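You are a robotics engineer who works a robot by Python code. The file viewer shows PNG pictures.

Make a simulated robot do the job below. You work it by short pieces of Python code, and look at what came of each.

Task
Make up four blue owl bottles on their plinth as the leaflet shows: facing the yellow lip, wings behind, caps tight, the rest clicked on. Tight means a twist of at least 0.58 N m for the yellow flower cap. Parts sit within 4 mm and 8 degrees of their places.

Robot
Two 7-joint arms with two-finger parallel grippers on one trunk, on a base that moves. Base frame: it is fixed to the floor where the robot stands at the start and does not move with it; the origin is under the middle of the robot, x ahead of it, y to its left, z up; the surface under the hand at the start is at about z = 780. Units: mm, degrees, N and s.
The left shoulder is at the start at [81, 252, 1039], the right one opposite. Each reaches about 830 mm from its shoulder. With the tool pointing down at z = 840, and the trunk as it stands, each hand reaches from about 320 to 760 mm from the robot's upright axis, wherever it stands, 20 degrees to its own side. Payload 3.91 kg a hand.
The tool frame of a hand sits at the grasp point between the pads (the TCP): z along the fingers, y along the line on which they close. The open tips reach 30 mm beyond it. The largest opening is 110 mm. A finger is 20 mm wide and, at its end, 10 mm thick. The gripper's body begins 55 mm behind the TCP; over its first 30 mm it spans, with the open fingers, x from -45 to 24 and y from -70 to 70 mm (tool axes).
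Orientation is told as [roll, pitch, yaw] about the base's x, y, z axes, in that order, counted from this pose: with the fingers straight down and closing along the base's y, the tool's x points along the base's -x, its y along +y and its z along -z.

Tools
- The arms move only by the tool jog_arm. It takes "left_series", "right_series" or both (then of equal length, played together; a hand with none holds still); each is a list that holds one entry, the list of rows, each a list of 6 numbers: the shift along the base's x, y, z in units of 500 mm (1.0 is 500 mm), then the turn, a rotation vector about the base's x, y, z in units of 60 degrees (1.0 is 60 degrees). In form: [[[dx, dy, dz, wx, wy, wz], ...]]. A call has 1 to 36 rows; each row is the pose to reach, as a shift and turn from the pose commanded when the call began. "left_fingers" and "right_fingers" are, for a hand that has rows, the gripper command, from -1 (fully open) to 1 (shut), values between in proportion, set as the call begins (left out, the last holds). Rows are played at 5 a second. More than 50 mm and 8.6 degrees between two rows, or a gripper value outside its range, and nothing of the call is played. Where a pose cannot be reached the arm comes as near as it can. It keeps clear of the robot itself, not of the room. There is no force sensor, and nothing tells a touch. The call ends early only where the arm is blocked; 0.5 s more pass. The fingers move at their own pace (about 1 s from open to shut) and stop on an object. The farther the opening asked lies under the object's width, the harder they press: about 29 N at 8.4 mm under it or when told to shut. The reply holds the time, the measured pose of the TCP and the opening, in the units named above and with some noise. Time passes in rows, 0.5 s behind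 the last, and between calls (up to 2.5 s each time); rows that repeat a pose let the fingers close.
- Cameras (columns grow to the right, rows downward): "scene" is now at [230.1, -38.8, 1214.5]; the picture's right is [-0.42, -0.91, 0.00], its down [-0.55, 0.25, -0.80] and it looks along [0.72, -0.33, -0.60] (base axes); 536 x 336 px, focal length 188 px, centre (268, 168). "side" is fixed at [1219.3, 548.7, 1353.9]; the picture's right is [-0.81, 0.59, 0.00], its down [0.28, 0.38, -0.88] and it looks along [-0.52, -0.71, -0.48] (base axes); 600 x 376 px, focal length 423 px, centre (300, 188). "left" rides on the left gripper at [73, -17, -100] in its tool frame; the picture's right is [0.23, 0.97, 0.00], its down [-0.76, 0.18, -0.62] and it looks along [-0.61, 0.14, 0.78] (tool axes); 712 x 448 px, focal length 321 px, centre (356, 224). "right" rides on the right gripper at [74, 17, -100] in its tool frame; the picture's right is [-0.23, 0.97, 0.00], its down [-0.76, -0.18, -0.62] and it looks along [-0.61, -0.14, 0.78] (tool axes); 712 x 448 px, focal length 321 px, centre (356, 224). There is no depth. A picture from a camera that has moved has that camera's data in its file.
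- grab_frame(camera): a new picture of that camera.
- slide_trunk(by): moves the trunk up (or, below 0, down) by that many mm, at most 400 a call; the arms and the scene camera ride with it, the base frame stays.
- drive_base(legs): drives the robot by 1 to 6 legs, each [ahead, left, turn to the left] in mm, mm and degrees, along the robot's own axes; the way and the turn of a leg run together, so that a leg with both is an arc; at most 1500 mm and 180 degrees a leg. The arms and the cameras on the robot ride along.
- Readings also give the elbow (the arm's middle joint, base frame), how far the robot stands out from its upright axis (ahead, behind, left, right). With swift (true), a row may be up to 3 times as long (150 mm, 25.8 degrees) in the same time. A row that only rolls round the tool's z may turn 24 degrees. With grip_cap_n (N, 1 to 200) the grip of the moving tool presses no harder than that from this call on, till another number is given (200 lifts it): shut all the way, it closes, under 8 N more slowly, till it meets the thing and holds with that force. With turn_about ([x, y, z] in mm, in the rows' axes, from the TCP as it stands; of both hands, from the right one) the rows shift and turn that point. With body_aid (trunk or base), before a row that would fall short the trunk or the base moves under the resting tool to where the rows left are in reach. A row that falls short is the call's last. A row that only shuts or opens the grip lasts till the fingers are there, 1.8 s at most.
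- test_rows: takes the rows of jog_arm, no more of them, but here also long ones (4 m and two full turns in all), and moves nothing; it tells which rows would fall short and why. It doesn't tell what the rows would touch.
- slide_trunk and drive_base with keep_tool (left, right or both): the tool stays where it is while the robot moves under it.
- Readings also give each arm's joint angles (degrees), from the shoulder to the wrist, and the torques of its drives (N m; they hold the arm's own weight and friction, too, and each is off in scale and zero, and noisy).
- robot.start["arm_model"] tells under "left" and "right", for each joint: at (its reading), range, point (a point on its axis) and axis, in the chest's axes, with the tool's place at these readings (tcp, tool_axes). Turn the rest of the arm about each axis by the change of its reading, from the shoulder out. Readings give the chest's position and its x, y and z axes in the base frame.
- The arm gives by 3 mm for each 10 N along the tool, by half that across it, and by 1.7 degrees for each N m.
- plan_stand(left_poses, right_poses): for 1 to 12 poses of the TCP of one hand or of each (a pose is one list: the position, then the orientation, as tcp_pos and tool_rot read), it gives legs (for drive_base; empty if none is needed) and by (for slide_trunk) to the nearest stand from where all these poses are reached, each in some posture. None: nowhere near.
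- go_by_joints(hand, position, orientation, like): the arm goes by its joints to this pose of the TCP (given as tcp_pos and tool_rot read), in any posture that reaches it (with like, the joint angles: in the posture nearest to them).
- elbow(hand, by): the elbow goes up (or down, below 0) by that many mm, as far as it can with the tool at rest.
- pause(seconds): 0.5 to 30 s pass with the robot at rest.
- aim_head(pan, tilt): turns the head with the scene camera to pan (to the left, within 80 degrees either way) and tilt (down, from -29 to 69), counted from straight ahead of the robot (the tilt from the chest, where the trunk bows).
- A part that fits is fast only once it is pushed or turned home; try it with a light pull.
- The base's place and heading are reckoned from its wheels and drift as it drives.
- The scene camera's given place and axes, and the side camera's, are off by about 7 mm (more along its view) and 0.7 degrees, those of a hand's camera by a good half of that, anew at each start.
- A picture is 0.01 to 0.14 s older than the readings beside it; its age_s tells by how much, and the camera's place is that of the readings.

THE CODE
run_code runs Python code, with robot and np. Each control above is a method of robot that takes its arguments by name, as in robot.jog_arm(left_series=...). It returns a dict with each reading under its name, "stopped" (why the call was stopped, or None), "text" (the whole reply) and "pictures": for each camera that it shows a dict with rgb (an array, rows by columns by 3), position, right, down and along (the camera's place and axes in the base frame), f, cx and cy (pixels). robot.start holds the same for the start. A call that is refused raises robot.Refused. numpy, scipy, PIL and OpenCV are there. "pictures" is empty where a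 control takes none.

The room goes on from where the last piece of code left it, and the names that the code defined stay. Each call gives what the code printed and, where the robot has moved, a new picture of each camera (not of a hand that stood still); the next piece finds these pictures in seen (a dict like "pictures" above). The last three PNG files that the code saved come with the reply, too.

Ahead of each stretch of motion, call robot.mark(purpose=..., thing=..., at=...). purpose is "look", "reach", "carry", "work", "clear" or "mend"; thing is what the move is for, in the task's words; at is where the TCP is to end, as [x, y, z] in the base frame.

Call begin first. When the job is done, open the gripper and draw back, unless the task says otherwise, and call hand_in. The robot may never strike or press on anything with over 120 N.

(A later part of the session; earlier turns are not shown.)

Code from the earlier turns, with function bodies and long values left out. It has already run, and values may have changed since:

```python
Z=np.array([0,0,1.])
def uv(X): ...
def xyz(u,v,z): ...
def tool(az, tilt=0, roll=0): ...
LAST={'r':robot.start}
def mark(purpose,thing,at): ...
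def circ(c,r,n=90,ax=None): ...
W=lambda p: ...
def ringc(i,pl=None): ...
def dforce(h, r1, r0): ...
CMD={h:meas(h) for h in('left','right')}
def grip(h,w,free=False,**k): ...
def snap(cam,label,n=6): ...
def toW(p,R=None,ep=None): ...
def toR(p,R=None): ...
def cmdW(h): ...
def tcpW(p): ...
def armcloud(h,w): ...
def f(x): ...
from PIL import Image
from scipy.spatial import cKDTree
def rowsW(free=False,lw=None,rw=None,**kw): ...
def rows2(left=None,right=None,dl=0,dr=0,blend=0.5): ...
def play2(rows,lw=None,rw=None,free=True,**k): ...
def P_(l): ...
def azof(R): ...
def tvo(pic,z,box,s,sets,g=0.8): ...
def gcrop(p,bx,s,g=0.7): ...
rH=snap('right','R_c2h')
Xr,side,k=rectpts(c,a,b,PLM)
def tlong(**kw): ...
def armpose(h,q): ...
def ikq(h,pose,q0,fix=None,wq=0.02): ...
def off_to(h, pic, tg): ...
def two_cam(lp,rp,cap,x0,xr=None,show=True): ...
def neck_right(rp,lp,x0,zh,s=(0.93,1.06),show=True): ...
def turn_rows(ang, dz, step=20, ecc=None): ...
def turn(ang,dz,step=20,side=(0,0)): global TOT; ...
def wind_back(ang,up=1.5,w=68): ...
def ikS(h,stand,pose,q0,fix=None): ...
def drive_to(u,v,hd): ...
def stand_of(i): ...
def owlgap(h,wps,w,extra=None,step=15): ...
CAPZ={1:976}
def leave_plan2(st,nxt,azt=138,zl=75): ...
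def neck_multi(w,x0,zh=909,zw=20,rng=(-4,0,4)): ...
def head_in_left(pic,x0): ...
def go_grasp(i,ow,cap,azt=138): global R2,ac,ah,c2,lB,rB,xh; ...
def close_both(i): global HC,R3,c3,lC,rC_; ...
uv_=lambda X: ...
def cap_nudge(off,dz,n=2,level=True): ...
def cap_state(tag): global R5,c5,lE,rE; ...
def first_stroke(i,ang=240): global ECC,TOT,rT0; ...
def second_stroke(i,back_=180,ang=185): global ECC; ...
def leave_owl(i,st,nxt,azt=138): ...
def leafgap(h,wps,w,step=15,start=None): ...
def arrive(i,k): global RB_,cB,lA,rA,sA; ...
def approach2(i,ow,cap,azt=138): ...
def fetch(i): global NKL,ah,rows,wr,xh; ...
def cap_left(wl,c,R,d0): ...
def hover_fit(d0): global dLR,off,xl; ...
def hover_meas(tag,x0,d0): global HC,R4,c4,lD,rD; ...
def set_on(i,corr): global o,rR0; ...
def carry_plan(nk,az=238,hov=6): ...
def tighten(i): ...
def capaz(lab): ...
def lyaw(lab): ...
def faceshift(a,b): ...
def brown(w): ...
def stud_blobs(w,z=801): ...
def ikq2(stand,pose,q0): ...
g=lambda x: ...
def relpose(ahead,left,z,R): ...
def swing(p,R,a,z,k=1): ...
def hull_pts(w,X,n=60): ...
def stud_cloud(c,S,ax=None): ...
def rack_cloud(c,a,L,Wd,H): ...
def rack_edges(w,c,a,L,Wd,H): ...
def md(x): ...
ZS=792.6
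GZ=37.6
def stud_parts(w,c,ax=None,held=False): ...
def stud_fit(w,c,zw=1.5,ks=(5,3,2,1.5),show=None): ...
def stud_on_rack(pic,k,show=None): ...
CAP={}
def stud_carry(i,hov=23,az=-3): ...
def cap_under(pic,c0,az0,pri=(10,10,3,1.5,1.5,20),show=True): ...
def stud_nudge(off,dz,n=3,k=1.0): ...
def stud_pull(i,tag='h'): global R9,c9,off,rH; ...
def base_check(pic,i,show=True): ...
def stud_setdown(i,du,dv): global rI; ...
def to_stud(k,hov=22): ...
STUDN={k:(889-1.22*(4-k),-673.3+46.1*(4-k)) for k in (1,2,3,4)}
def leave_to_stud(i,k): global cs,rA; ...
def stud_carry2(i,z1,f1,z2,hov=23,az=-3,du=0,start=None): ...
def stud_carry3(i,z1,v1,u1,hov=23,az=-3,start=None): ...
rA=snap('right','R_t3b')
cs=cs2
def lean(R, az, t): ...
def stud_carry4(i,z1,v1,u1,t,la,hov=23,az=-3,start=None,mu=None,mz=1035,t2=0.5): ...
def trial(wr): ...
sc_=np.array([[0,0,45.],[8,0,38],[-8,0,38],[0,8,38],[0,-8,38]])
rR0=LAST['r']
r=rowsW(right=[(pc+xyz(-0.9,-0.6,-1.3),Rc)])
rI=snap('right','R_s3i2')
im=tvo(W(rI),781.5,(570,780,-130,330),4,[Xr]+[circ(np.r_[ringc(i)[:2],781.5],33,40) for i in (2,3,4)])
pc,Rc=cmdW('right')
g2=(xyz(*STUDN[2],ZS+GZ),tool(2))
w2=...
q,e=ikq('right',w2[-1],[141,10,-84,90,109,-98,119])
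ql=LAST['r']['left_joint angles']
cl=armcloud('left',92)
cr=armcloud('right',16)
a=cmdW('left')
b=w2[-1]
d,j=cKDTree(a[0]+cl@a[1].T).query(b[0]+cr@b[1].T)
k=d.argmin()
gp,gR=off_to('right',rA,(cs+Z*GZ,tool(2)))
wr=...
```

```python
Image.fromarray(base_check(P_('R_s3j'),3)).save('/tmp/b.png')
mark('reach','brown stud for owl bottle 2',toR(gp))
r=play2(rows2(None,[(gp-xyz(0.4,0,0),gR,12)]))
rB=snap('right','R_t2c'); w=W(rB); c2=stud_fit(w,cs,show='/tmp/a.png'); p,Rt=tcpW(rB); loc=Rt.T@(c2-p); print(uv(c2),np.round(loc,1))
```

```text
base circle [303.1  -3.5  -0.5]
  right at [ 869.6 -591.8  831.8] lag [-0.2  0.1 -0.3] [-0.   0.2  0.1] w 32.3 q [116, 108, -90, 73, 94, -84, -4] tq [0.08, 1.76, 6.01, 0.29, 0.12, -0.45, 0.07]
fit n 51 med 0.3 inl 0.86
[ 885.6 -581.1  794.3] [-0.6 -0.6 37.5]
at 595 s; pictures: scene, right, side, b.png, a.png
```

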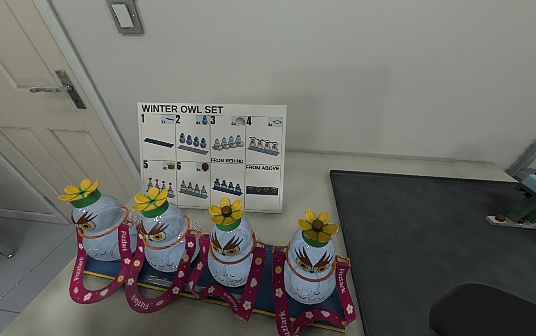

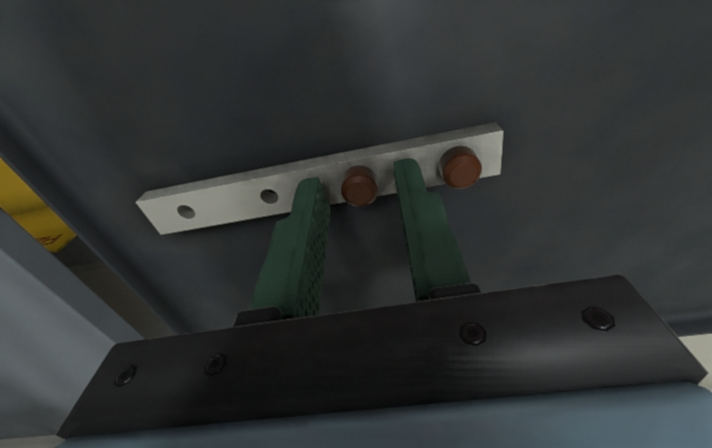

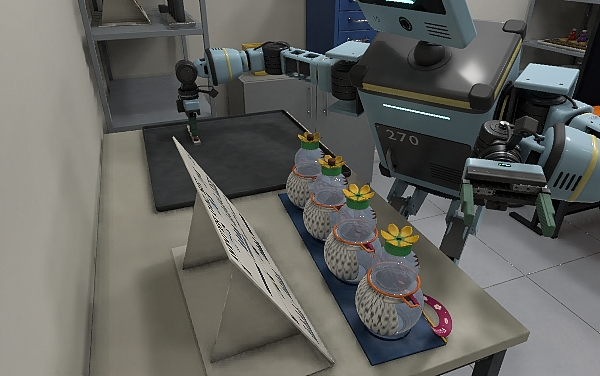

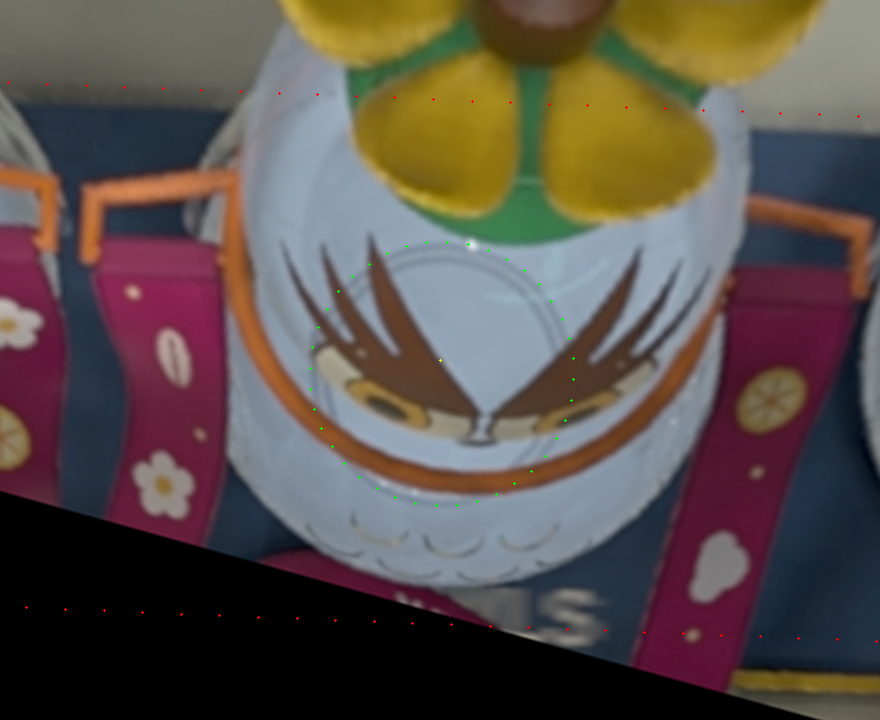

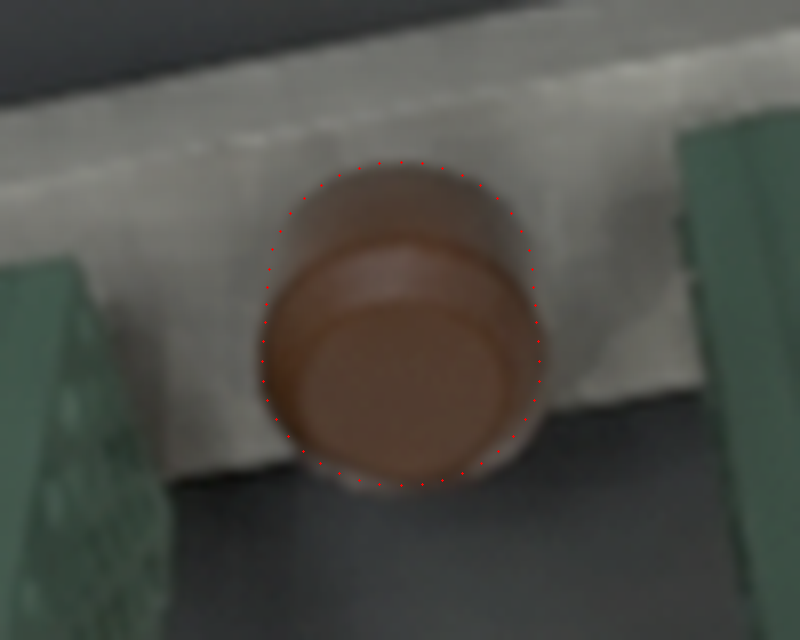

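```python
grip('right',0)
rC=snap('right','R_t2d'); w=W(rC); p,Rt=tcpW(rC); c3=stud_fit(w,c2,show='/tmp/a.png'); print(uv(c3),np.round(Rt.T@(c3-p),1))
CAP[2]=(xyz(674.5,266,945),)+tuple(CAP[2][1:])
for nm,wr in [('c1',stud_carry(2)),('a',stud_carry4(2,960,-400,835,0,-20,mu=772)),('b',stud_carry4(2,950,-330,820,0,-20,mu=765))]:
    n,tx=trial(wr); print(nm,n,tx[:200],[uv(a[0]).round().tolist() for a in wr]); owlgap('right',wr,16,sc_,step=40)
```

```text
right at [ 869.6 -591.8  831.7] lag [-0.2  0.1 -0.2] [-0.   0.1  0.1] w 15.4 q [116, 108, -90, 73, 94, -84, -4] tq [0.42, 2.17, 7.1, 0.46, 0.1, -0.47, 0.01]
fit n 51 med 0.51 inl 0.61
[ 887.2 -581.1  791.9] [-2.3 -0.7 39.8]
c1 28 right hand would fall short: row 21, 22, 23, 24, 25, 26, 27, 28 (row 21: joint 2 at its end (1 is at the shoulder); short by 8.0 mm and 0.0 degrees; another posture of the arm reaches the last pose; w [[885.0, -581.0, 848.0], [885.0, -581.0, 877.0], [849.0, -437.0, 950.0], [783.0, -170.0, 1035.0], [685.0, 223.0, 1045.0], [674.0, 267.0, 1024.0]]
right to owls [459, 459, 457, 398, 334, 272, 208, 157, 94, 53, 47, 23, 26, 7]
a 28 every row is in reach [[885.0, -581.0, 848.0], [885.0, -581.0, 872.0], [835.0, -400.0, 960.0], [772.0, -130.0, 1035.0], [685.0, 223.0, 1048.0], [674.0, 267.0, 1024.0]]
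right to owls [459, 459, 454, 389, 324, 264, 197, 145, 88, 51, 44, 27, 25, 6]
b 28 every row is in reach [[885.0, -581.0, 848.0], [885.0, -581.0, 872.0], [820.0, -330.0, 950.0], [765.0, -130.0, 1035.0], [684.0, 223.0, 1048.0], [674.0, 267.0, 1024.0]]
right to owls [459, 459, 453, 382, 307, 241, 183, 136, 81, 46, 41, 27, 24, 5]
at 596 s; pictures: scene, right, side, a.png
```

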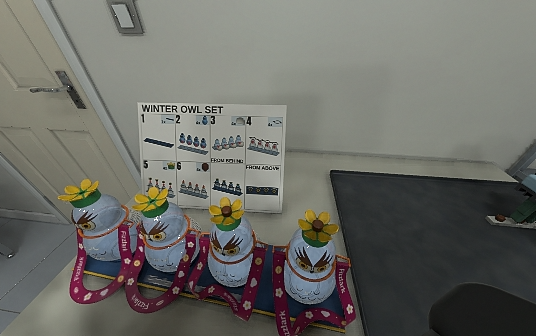

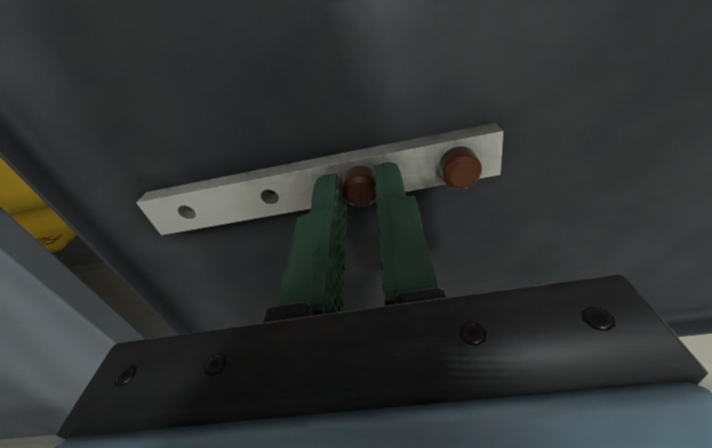

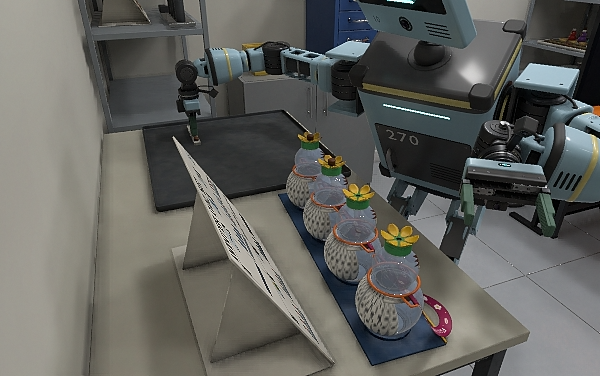

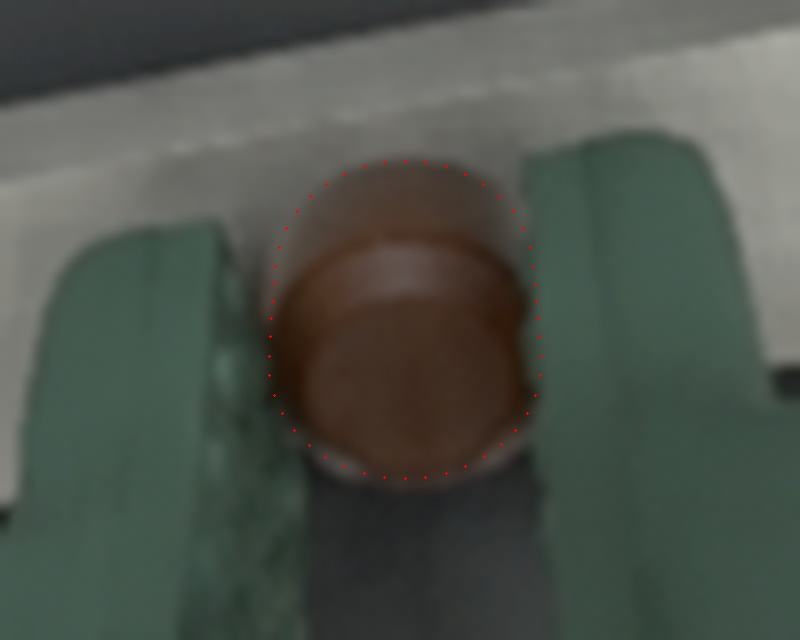

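```python
AS=np.array([-0.7,-0.5,37.5])
wr=stud_carry4(2,935,-330,830,0,-20,mu=770); n,tx=trial(wr); assert 'every row' in tx
rows=rows2(None,wr)
mark('carry','brown stud to the cap of owl bottle 2',toR(wr[-1][0]))
r=play2(rows)
rD=snap('right','R_s2d'); c0=CAP[2][0].copy(); c0[2]=944.5
c6,R6,off=cap_under(rD,c0,None)
```

```text
right at [ 677.2  260.1 1023. ] lag [ 0.6  0.5 -0.3] [ 0.   0.  -0.2] w 15.4 q [142, 1, -87, 68, 107, -100, 106] tq [17.49, 1.33, 6.14, -1.71, 0.09, -0.28, 0.09]
fit n 135 med 0.27 inl 0.89
cap [675.3 265.6 944.3] az 27.5 up [-0.7  0.1]
stud underside from hole [-0.2  0.8 23.5] tool az -3.2
at 602 s; pictures: scene, right, side, a.png
```

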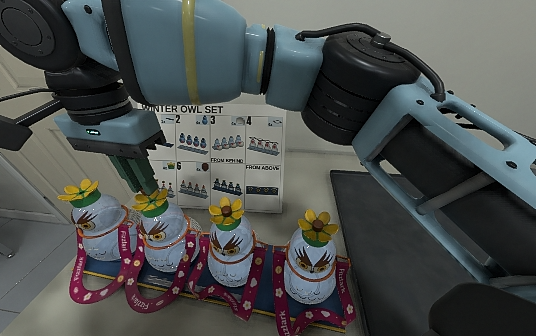

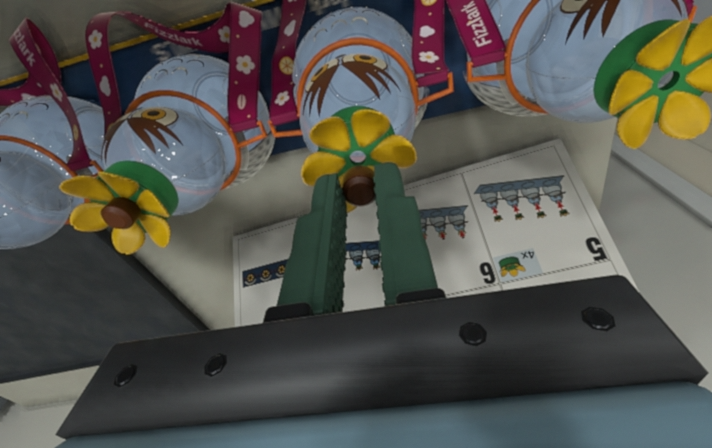

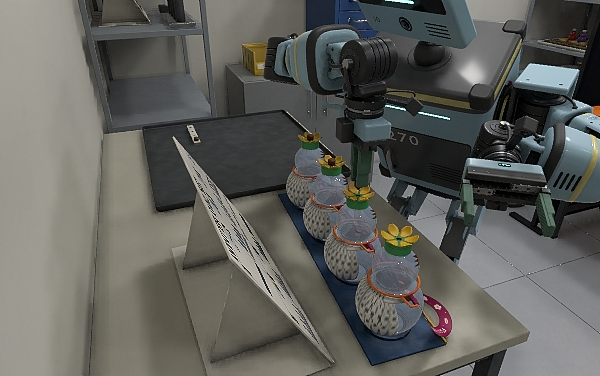

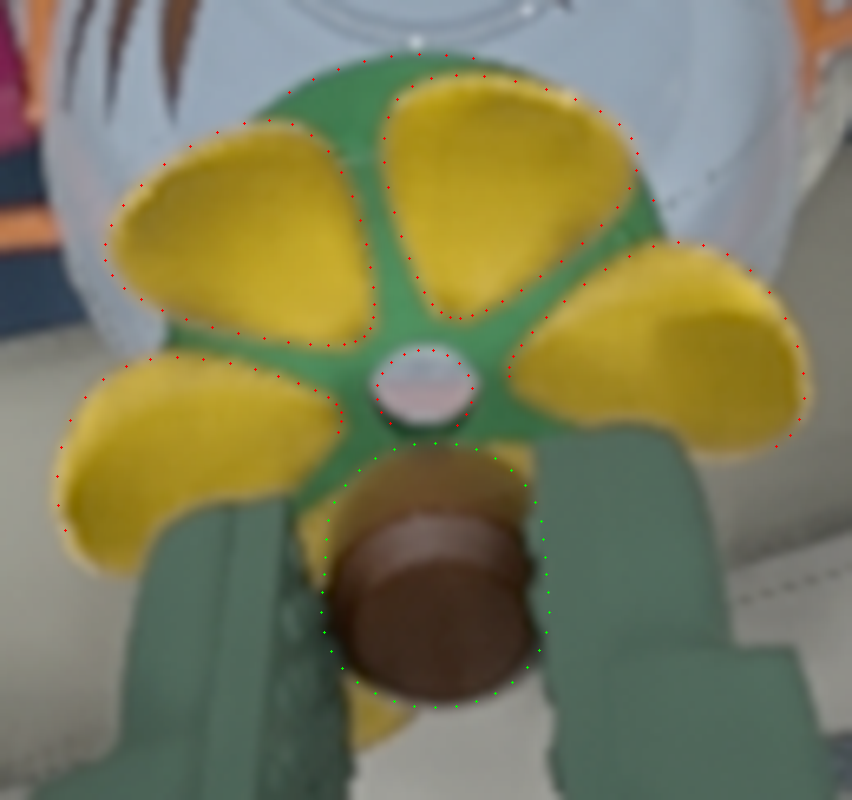

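```python
mark('carry','brown stud into the hole of the cap on owl bottle 2',toR(cmdW('right')[0]-Z*off[2]))
r=stud_nudge(off,off[2]-10,k=0.3)
rE=snap('right','R_s2e'); c6,R6,off=cap_under(rE,c6,azof(R6),pri=(10,10,0.5,1.5,1.5,20))
im=tvo(W(rD),781.5,(570,780,30,500),4,[Xr]+[circ(np.r_[ringc(i)[:2],781.5],33,40) for i in (1,2,3)]); Image.fromarray(im).save('/tmp/b.png'); base_check(rD,2,False); base_check(rE,2,False)
```

```text
right at [ 677.4  258.9 1011. ] lag [ 0.6 -0.6  1.2] [ 0.1  0.1 -0.2] w 15.4 q [141, 1, -88, 70, 106, -98, 107] tq [17.55, 1.52, 6.04, -0.9, 0.15, -0.39, 0.02]
fit n 84 med 0.29 inl 0.83
cap [675.6 266.2 944.3] az 27.1 up [-0.6  0.1]
stud underside from hole [-0.2 -0.8 11.4] tool az -3.2
base circle [201.  -2.  -3.]
base circle [301.6  -1.5  -2.5]
at 603 s; pictures: scene, right, side, a.png, b.png
```

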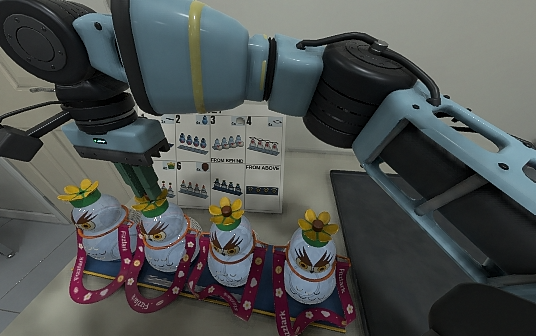

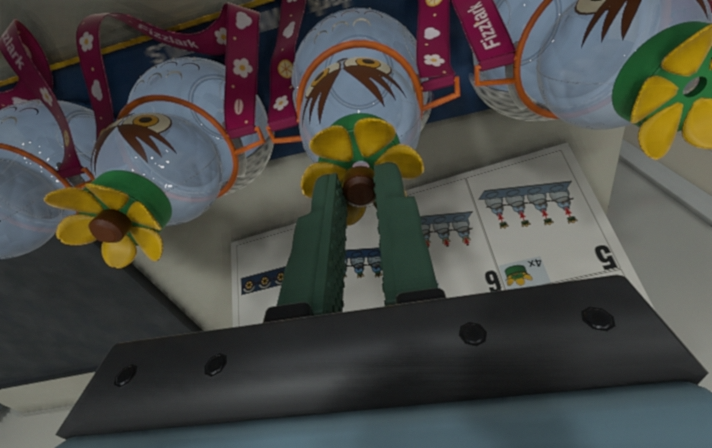

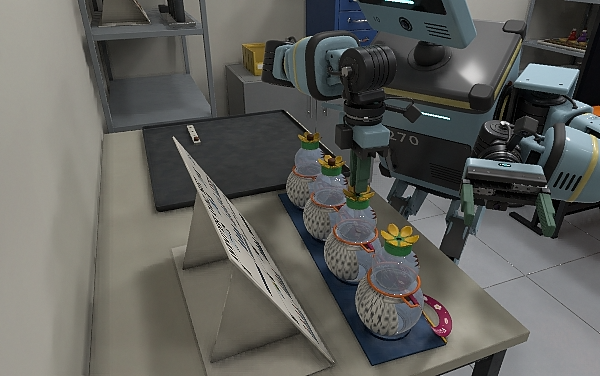

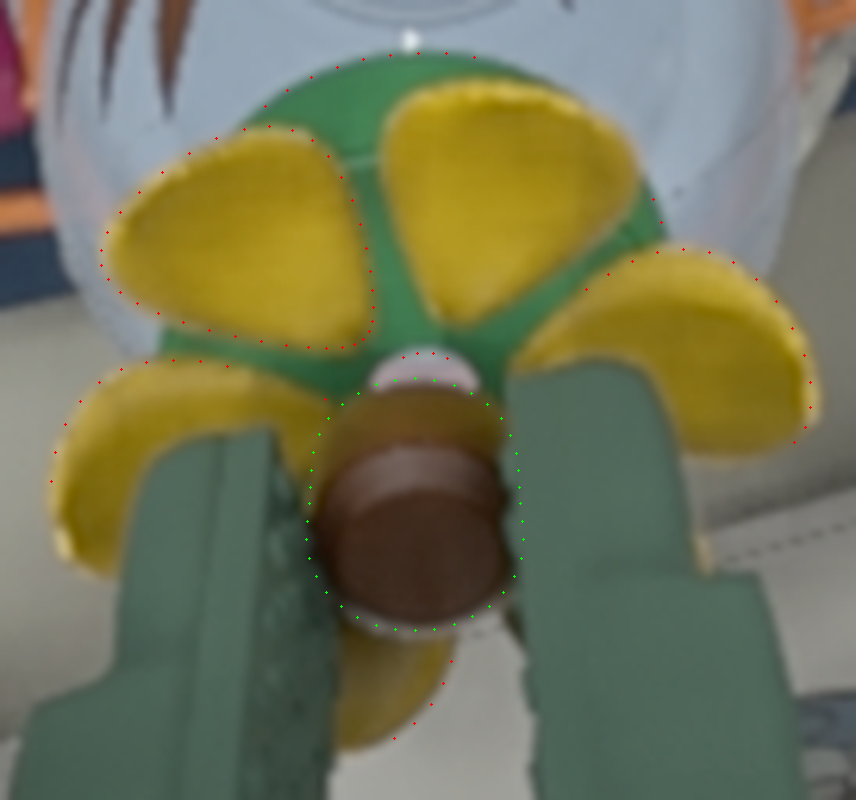

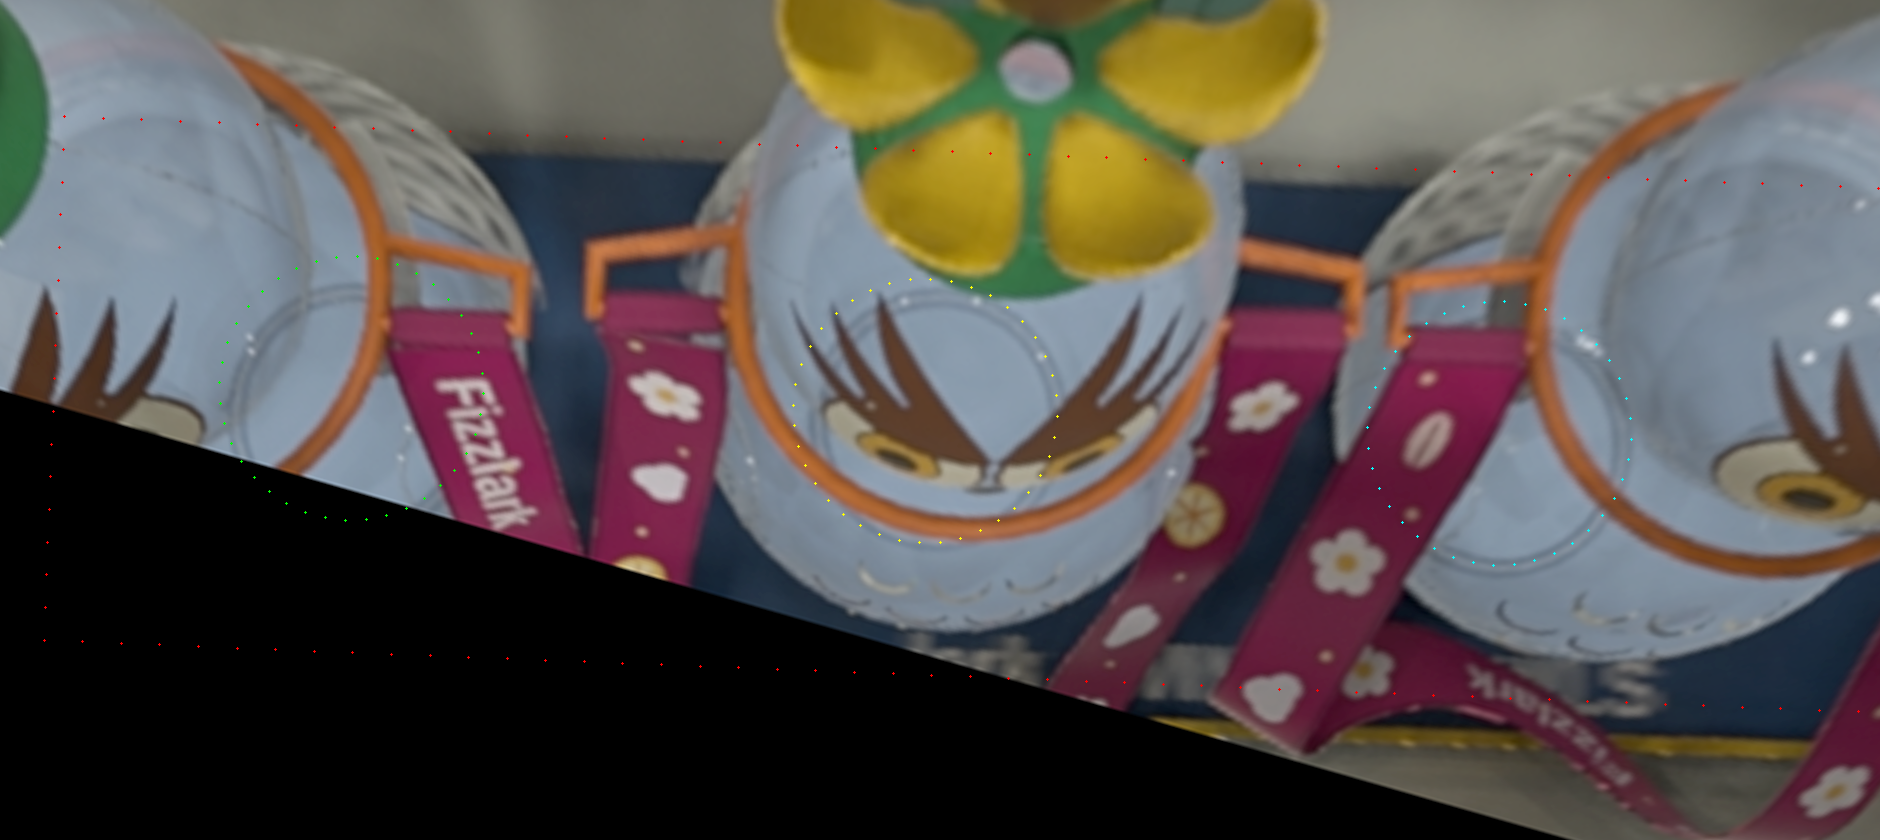

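```python
rR0=LAST['r']; r=stud_nudge(off,off[2]-0.5,k=0.8); print(dforce('right',r,rR0))
rF=snap('right','R_s2f'); c7,R7,off=cap_under(rF,c6,azof(R6),pri=(10,10,0.5,1.5,1.5,20),show=False)
Image.fromarray(np.hstack([gcrop(P_(k),(285,100,440,245),6,0.7) for k in ('R_s3g','R_s2f')])).save('/tmp/a.png')
```

```text
right at [ 676.   259.9 1003.1] lag [-1.  -0.2  4.2] [ 0.   0.1 -0.1] w 15.4 q [140, 1, -88, 70, 105, -98, 107] tq [14.13, 1.0, 4.45, -0.72, -0.16, -0.16, -0.08]
[ 1.2  1.7 -6.8 -0.   0.   0.1]
fit n 61 med 0.3 inl 0.82
cap [675.6 266.2 944.3] az 26.8 up [-0.3  0.5]
stud underside from hole [-1.8  0.1  3.5] tool az -3.2
at 603 s; pictures: scene, right, side, a.png
```

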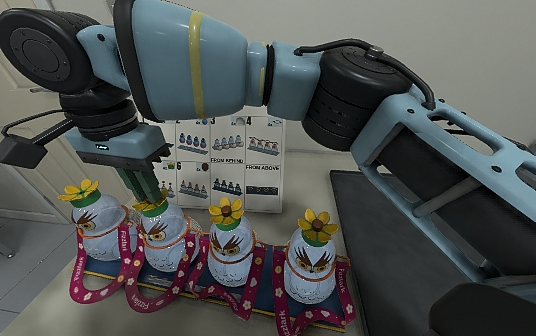

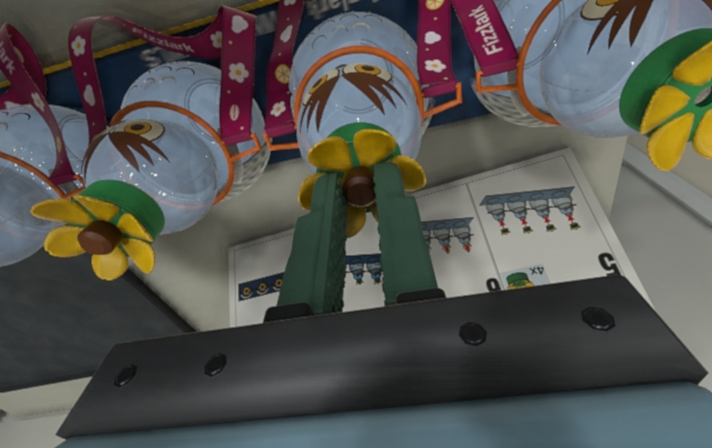

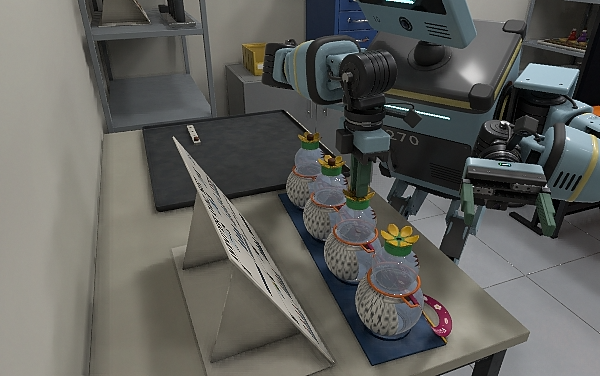

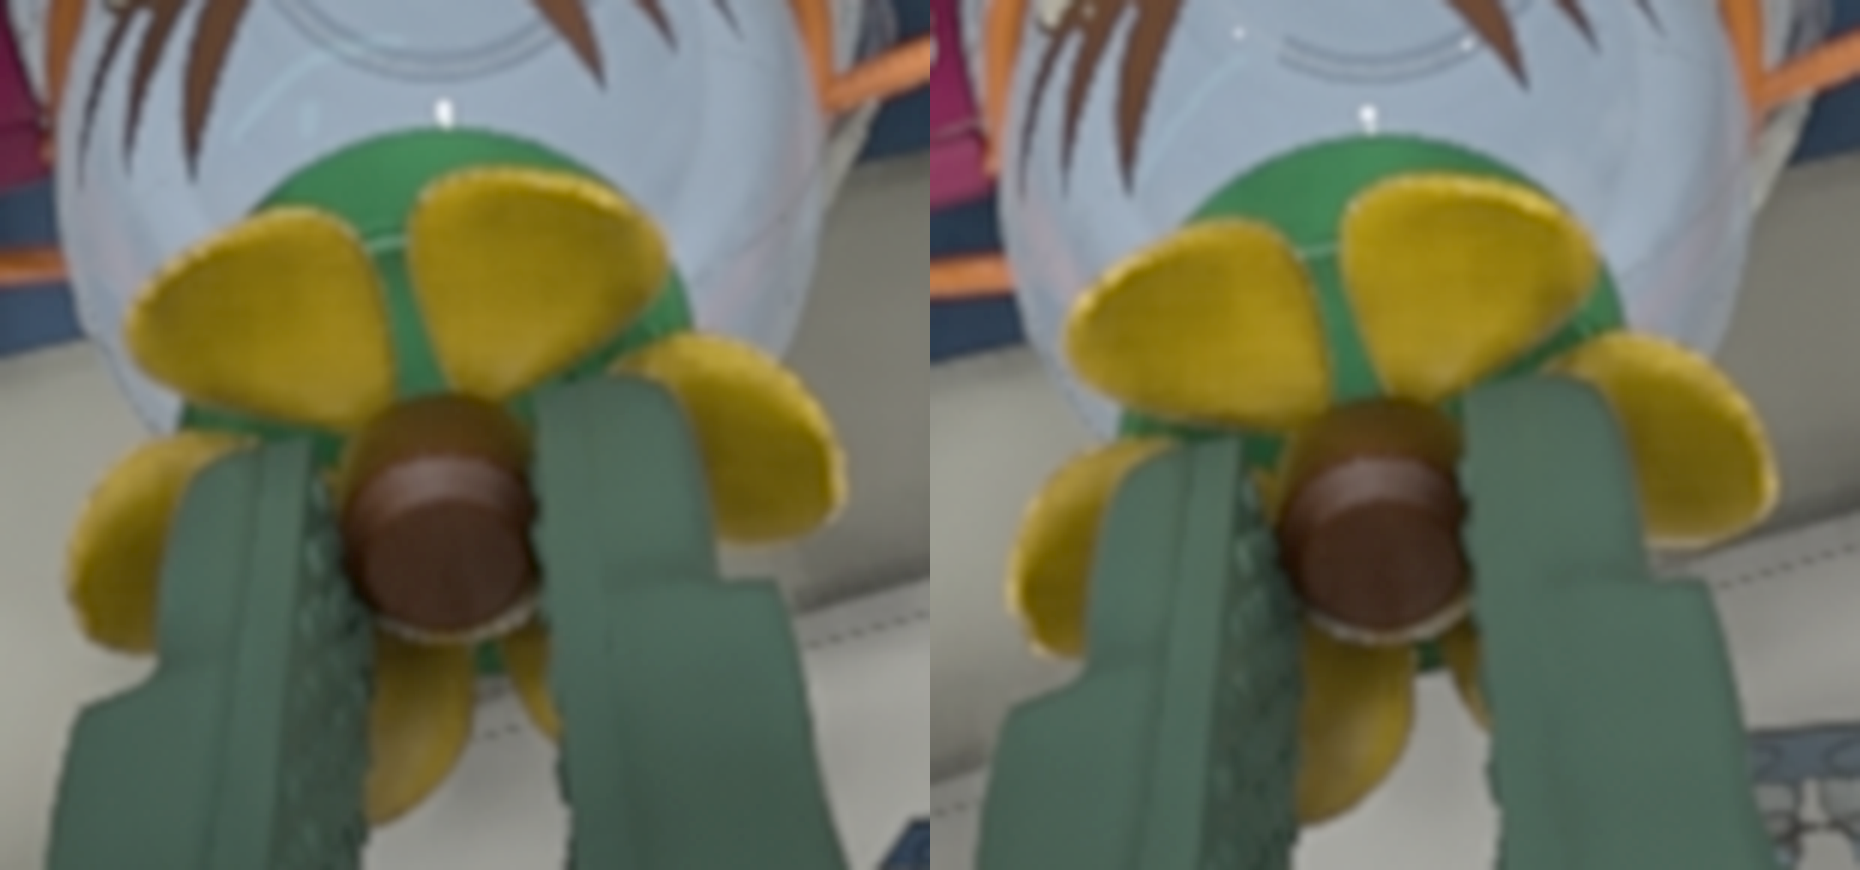

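```python
pc,Rc=cmdW('right'); d=xyz(1.0,-0.3,0)
mark('work','brown stud: press it home on owl bottle 2',toR(pc+d-Z*6))
r=rowsW(right=[(pc+d-Z*1.0,Rc),(pc+d-Z*3.5,Rc),(pc+d-Z*6,Rc)]); print(dforce('right',r,rR0))
rG=snap('right','R_s2g'); c8,R8,off=cap_under(rG,c7,azof(R7),pri=(10,10,0.5,1.5,1.5,20),show=False)
Image.fromarray(np.hstack([gcrop(P_(k),(285,100,440,245),6,0.7) for k in ('R_s3g','R_s2g')])).save('/tmp/a.png')
Image.fromarray(base_check(rG,2)).save('/tmp/b.png')
```

```text
right at [ 676.4  258.8 1002.7] lag [-1.6 -1.   9.9] [ 0.4  0.1 -0.1] w 15.4 q [140, 2, -88, 71, 105, -98, 107] tq [8.86, 0.3, 1.91, 0.55, -0.27, -0.41, 0.11]
[ -0.1  -1.  -17.6   0.3  -0.2  -0.1]
fit n 38 med 0.17 inl 0.95
cap [676.  265.5 944.3] az 24.9 up [0.2 1. ]
stud underside from hole [-1.8 -0.3  3.2] tool az -3.2
base circle [270.3  -1.5  -2.5]
at 604 s; pictures: scene, side, a.png, b.png
```

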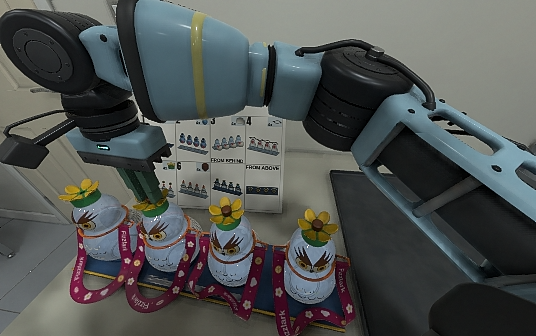

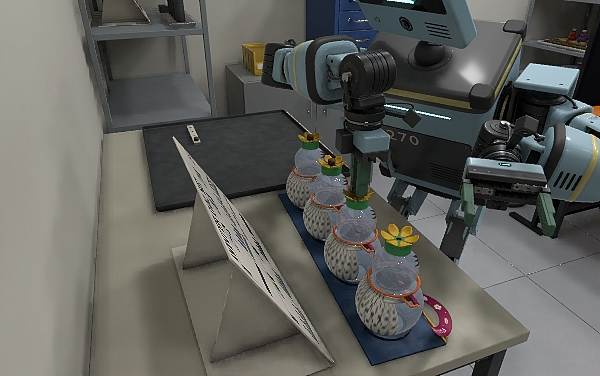

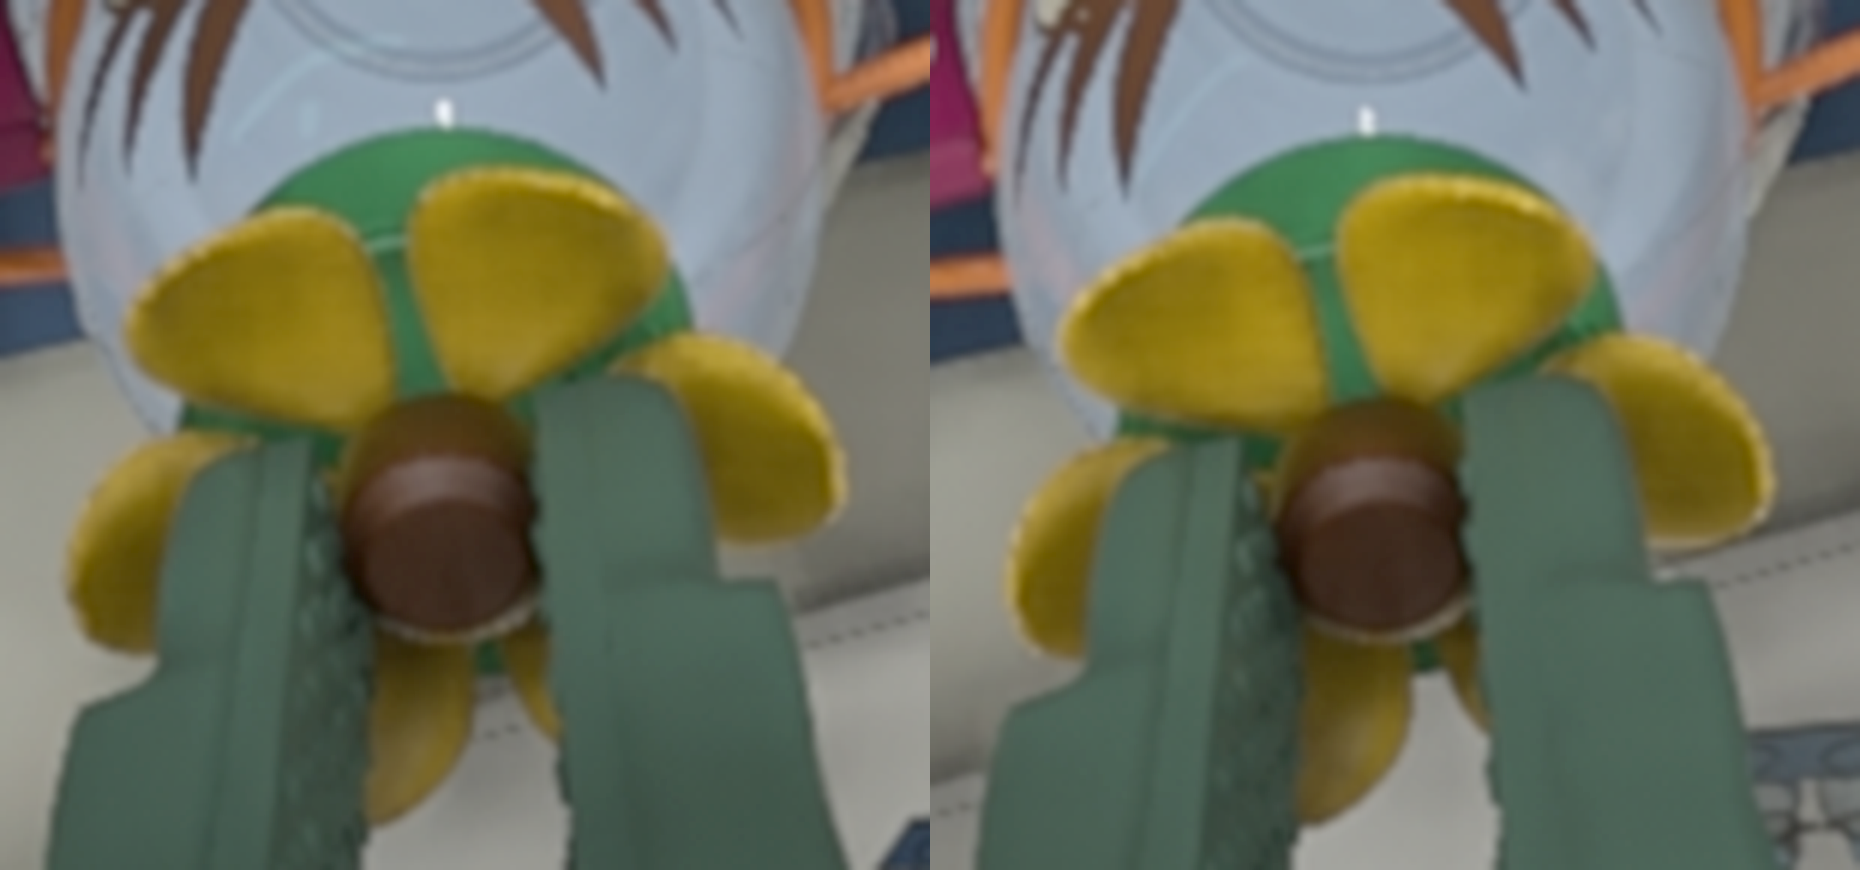

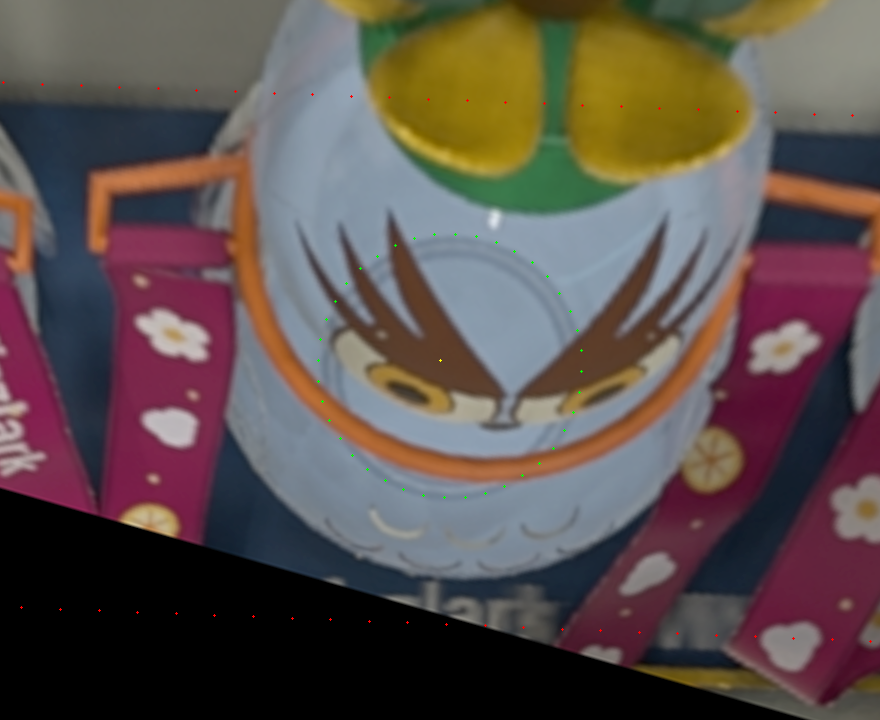

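```python
AS=np.array([-2.3,-0.7,39.8])
stud_pull(2)
Image.fromarray(base_check(rH,2)).save('/tmp/a.png')
```

```text
right at [ 677.9  258.8 1006.5] lag [-0.1 -0.9 -0.3] [ 0.   0.1 -0.1] w 15.4 q [140, 1, -87, 70, 105, -99, 107] tq [18.76, 1.51, 6.16, -0.77, 0.08, -0.43, 0.09]
[-0.7 -0.6  1.5  0.1 -0.2 -0.1]
fit n 61 med 0.22 inl 0.85
cap [677.6 265.1 947.5] az 26.8 up [-0.2  0.3]
stud underside from hole [-0.2 -0.1  1.4] tool az -3.2
base circle [118.7  -3.5  -2. ]
at 605 s; pictures: scene, right, side, b.png, a.png
```

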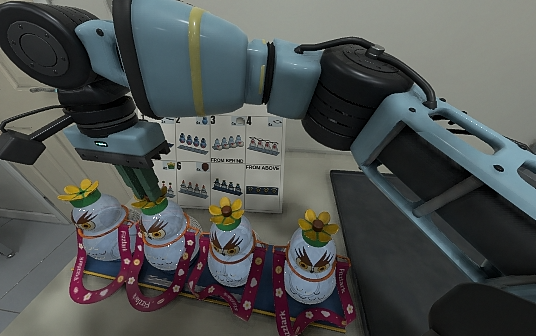

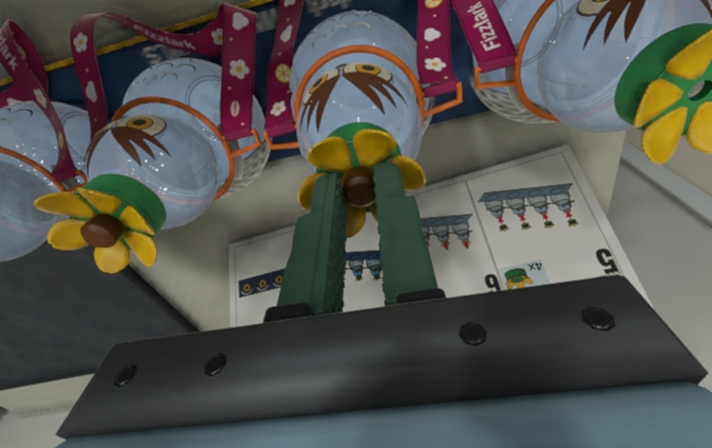

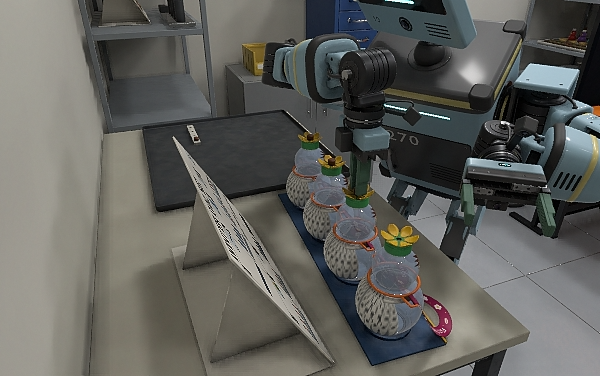

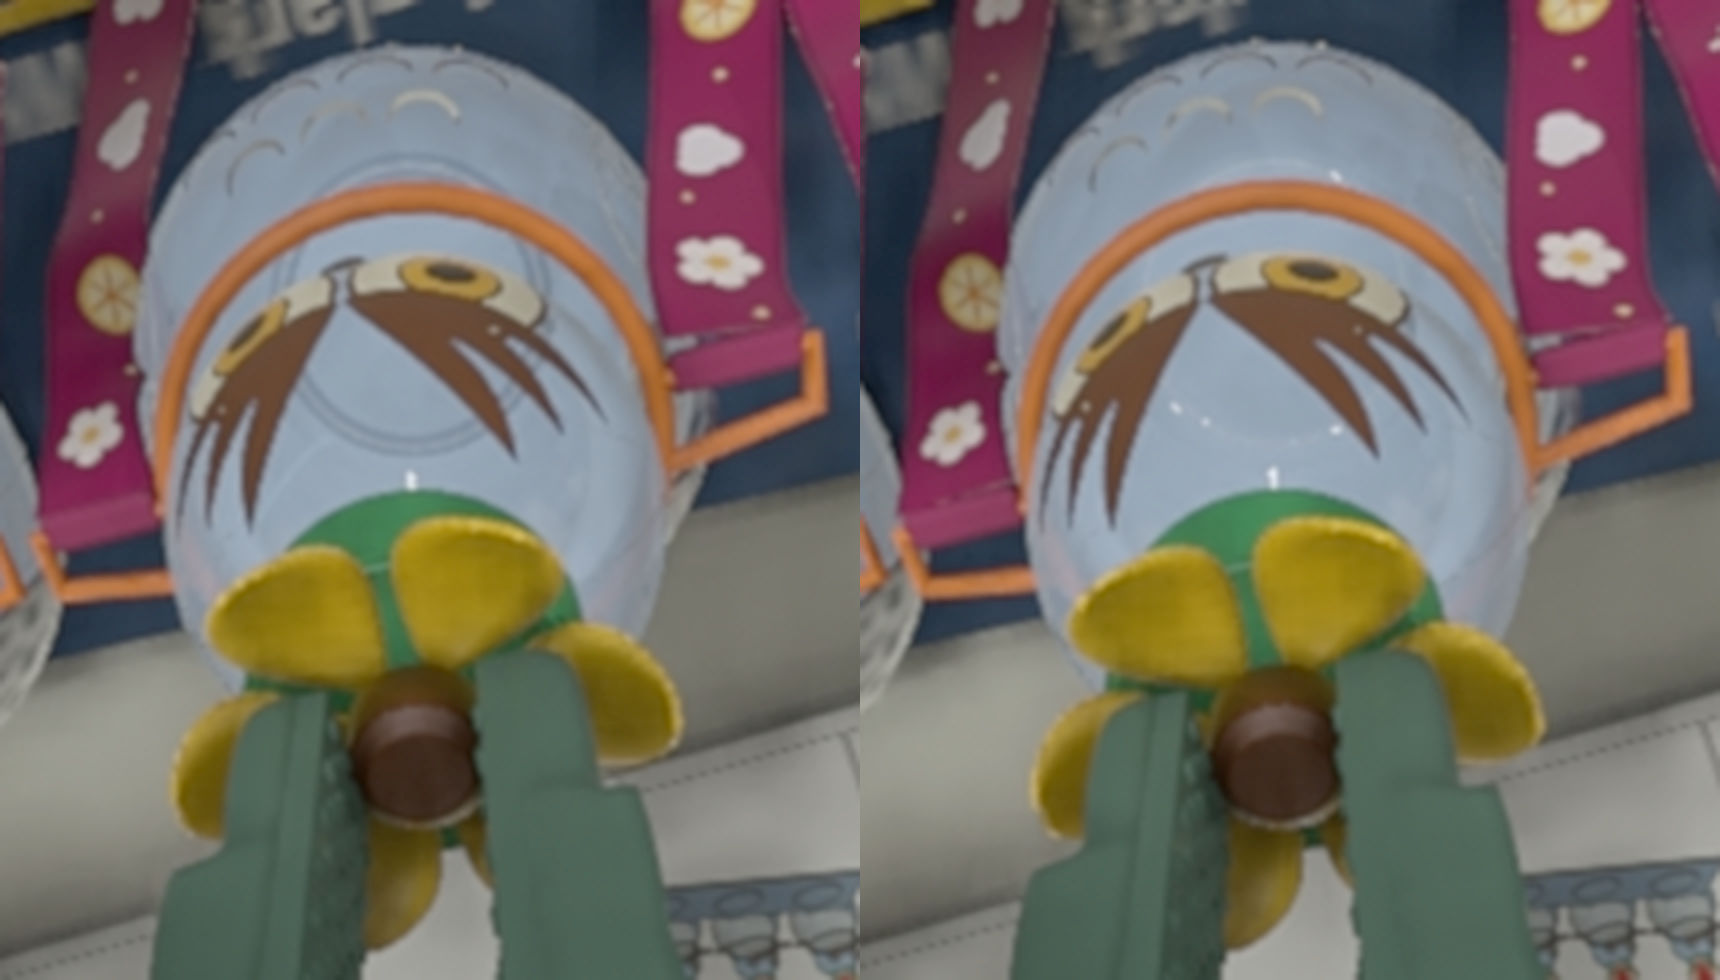

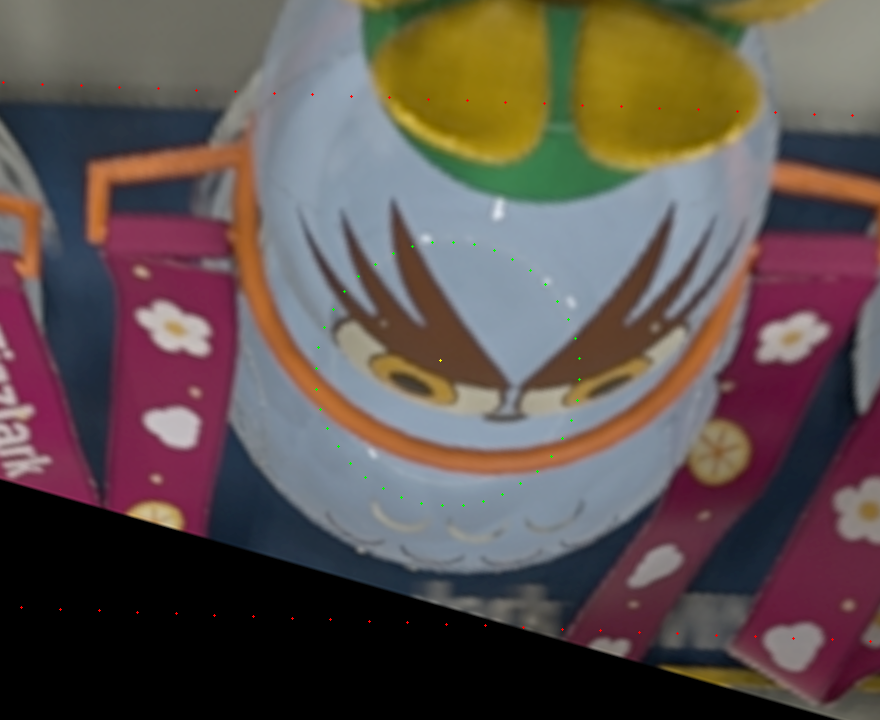

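```python
def stud_setdown(i,du,dv,dz=5.3):
    global rI
    pc,Rc=cmdW('right'); d=xyz(du,dv,0)
    mark('carry','owl bottle %d: set back down in its ring'%i,toR(pc+d-Z*dz))
    r=rowsW(right=[(pc+d*0.95-Z*1.5,Rc),(pc+d-Z*dz,Rc)]); print(dforce('right',r,rR0))
    rI=snap('right','R_s%di'%i); Image.fromarray(base_check(rI,i)).save('/tmp/a.png')
stud_setdown(2,-4.0,0.6)
im=tvo(W(rI),781.5,(570,780,30,500),4,[Xr]+[circ(np.r_[ringc(i)[:2],781.5],33,40) for i in (1,2,3)]); Image.fromarray(im).save('/tmp/b.png')
```

```text
right at [ 673.3  260.5 1003.3] lag [-0.7  0.1  1.9] [ 0.1  0.1 -0.1] w 15.4 q [140, 1, -87, 71, 105, -98, 108] tq [18.05, 0.86, 6.35, -1.47, 0.13, -0.43, 0.05]
[ 0.4  3.5  1.9 -0.7  0.1 -0. ]
base circle [121.5  -9.   -0.5]
at 606 s; pictures: scene, right, side, a.png, b.png
```

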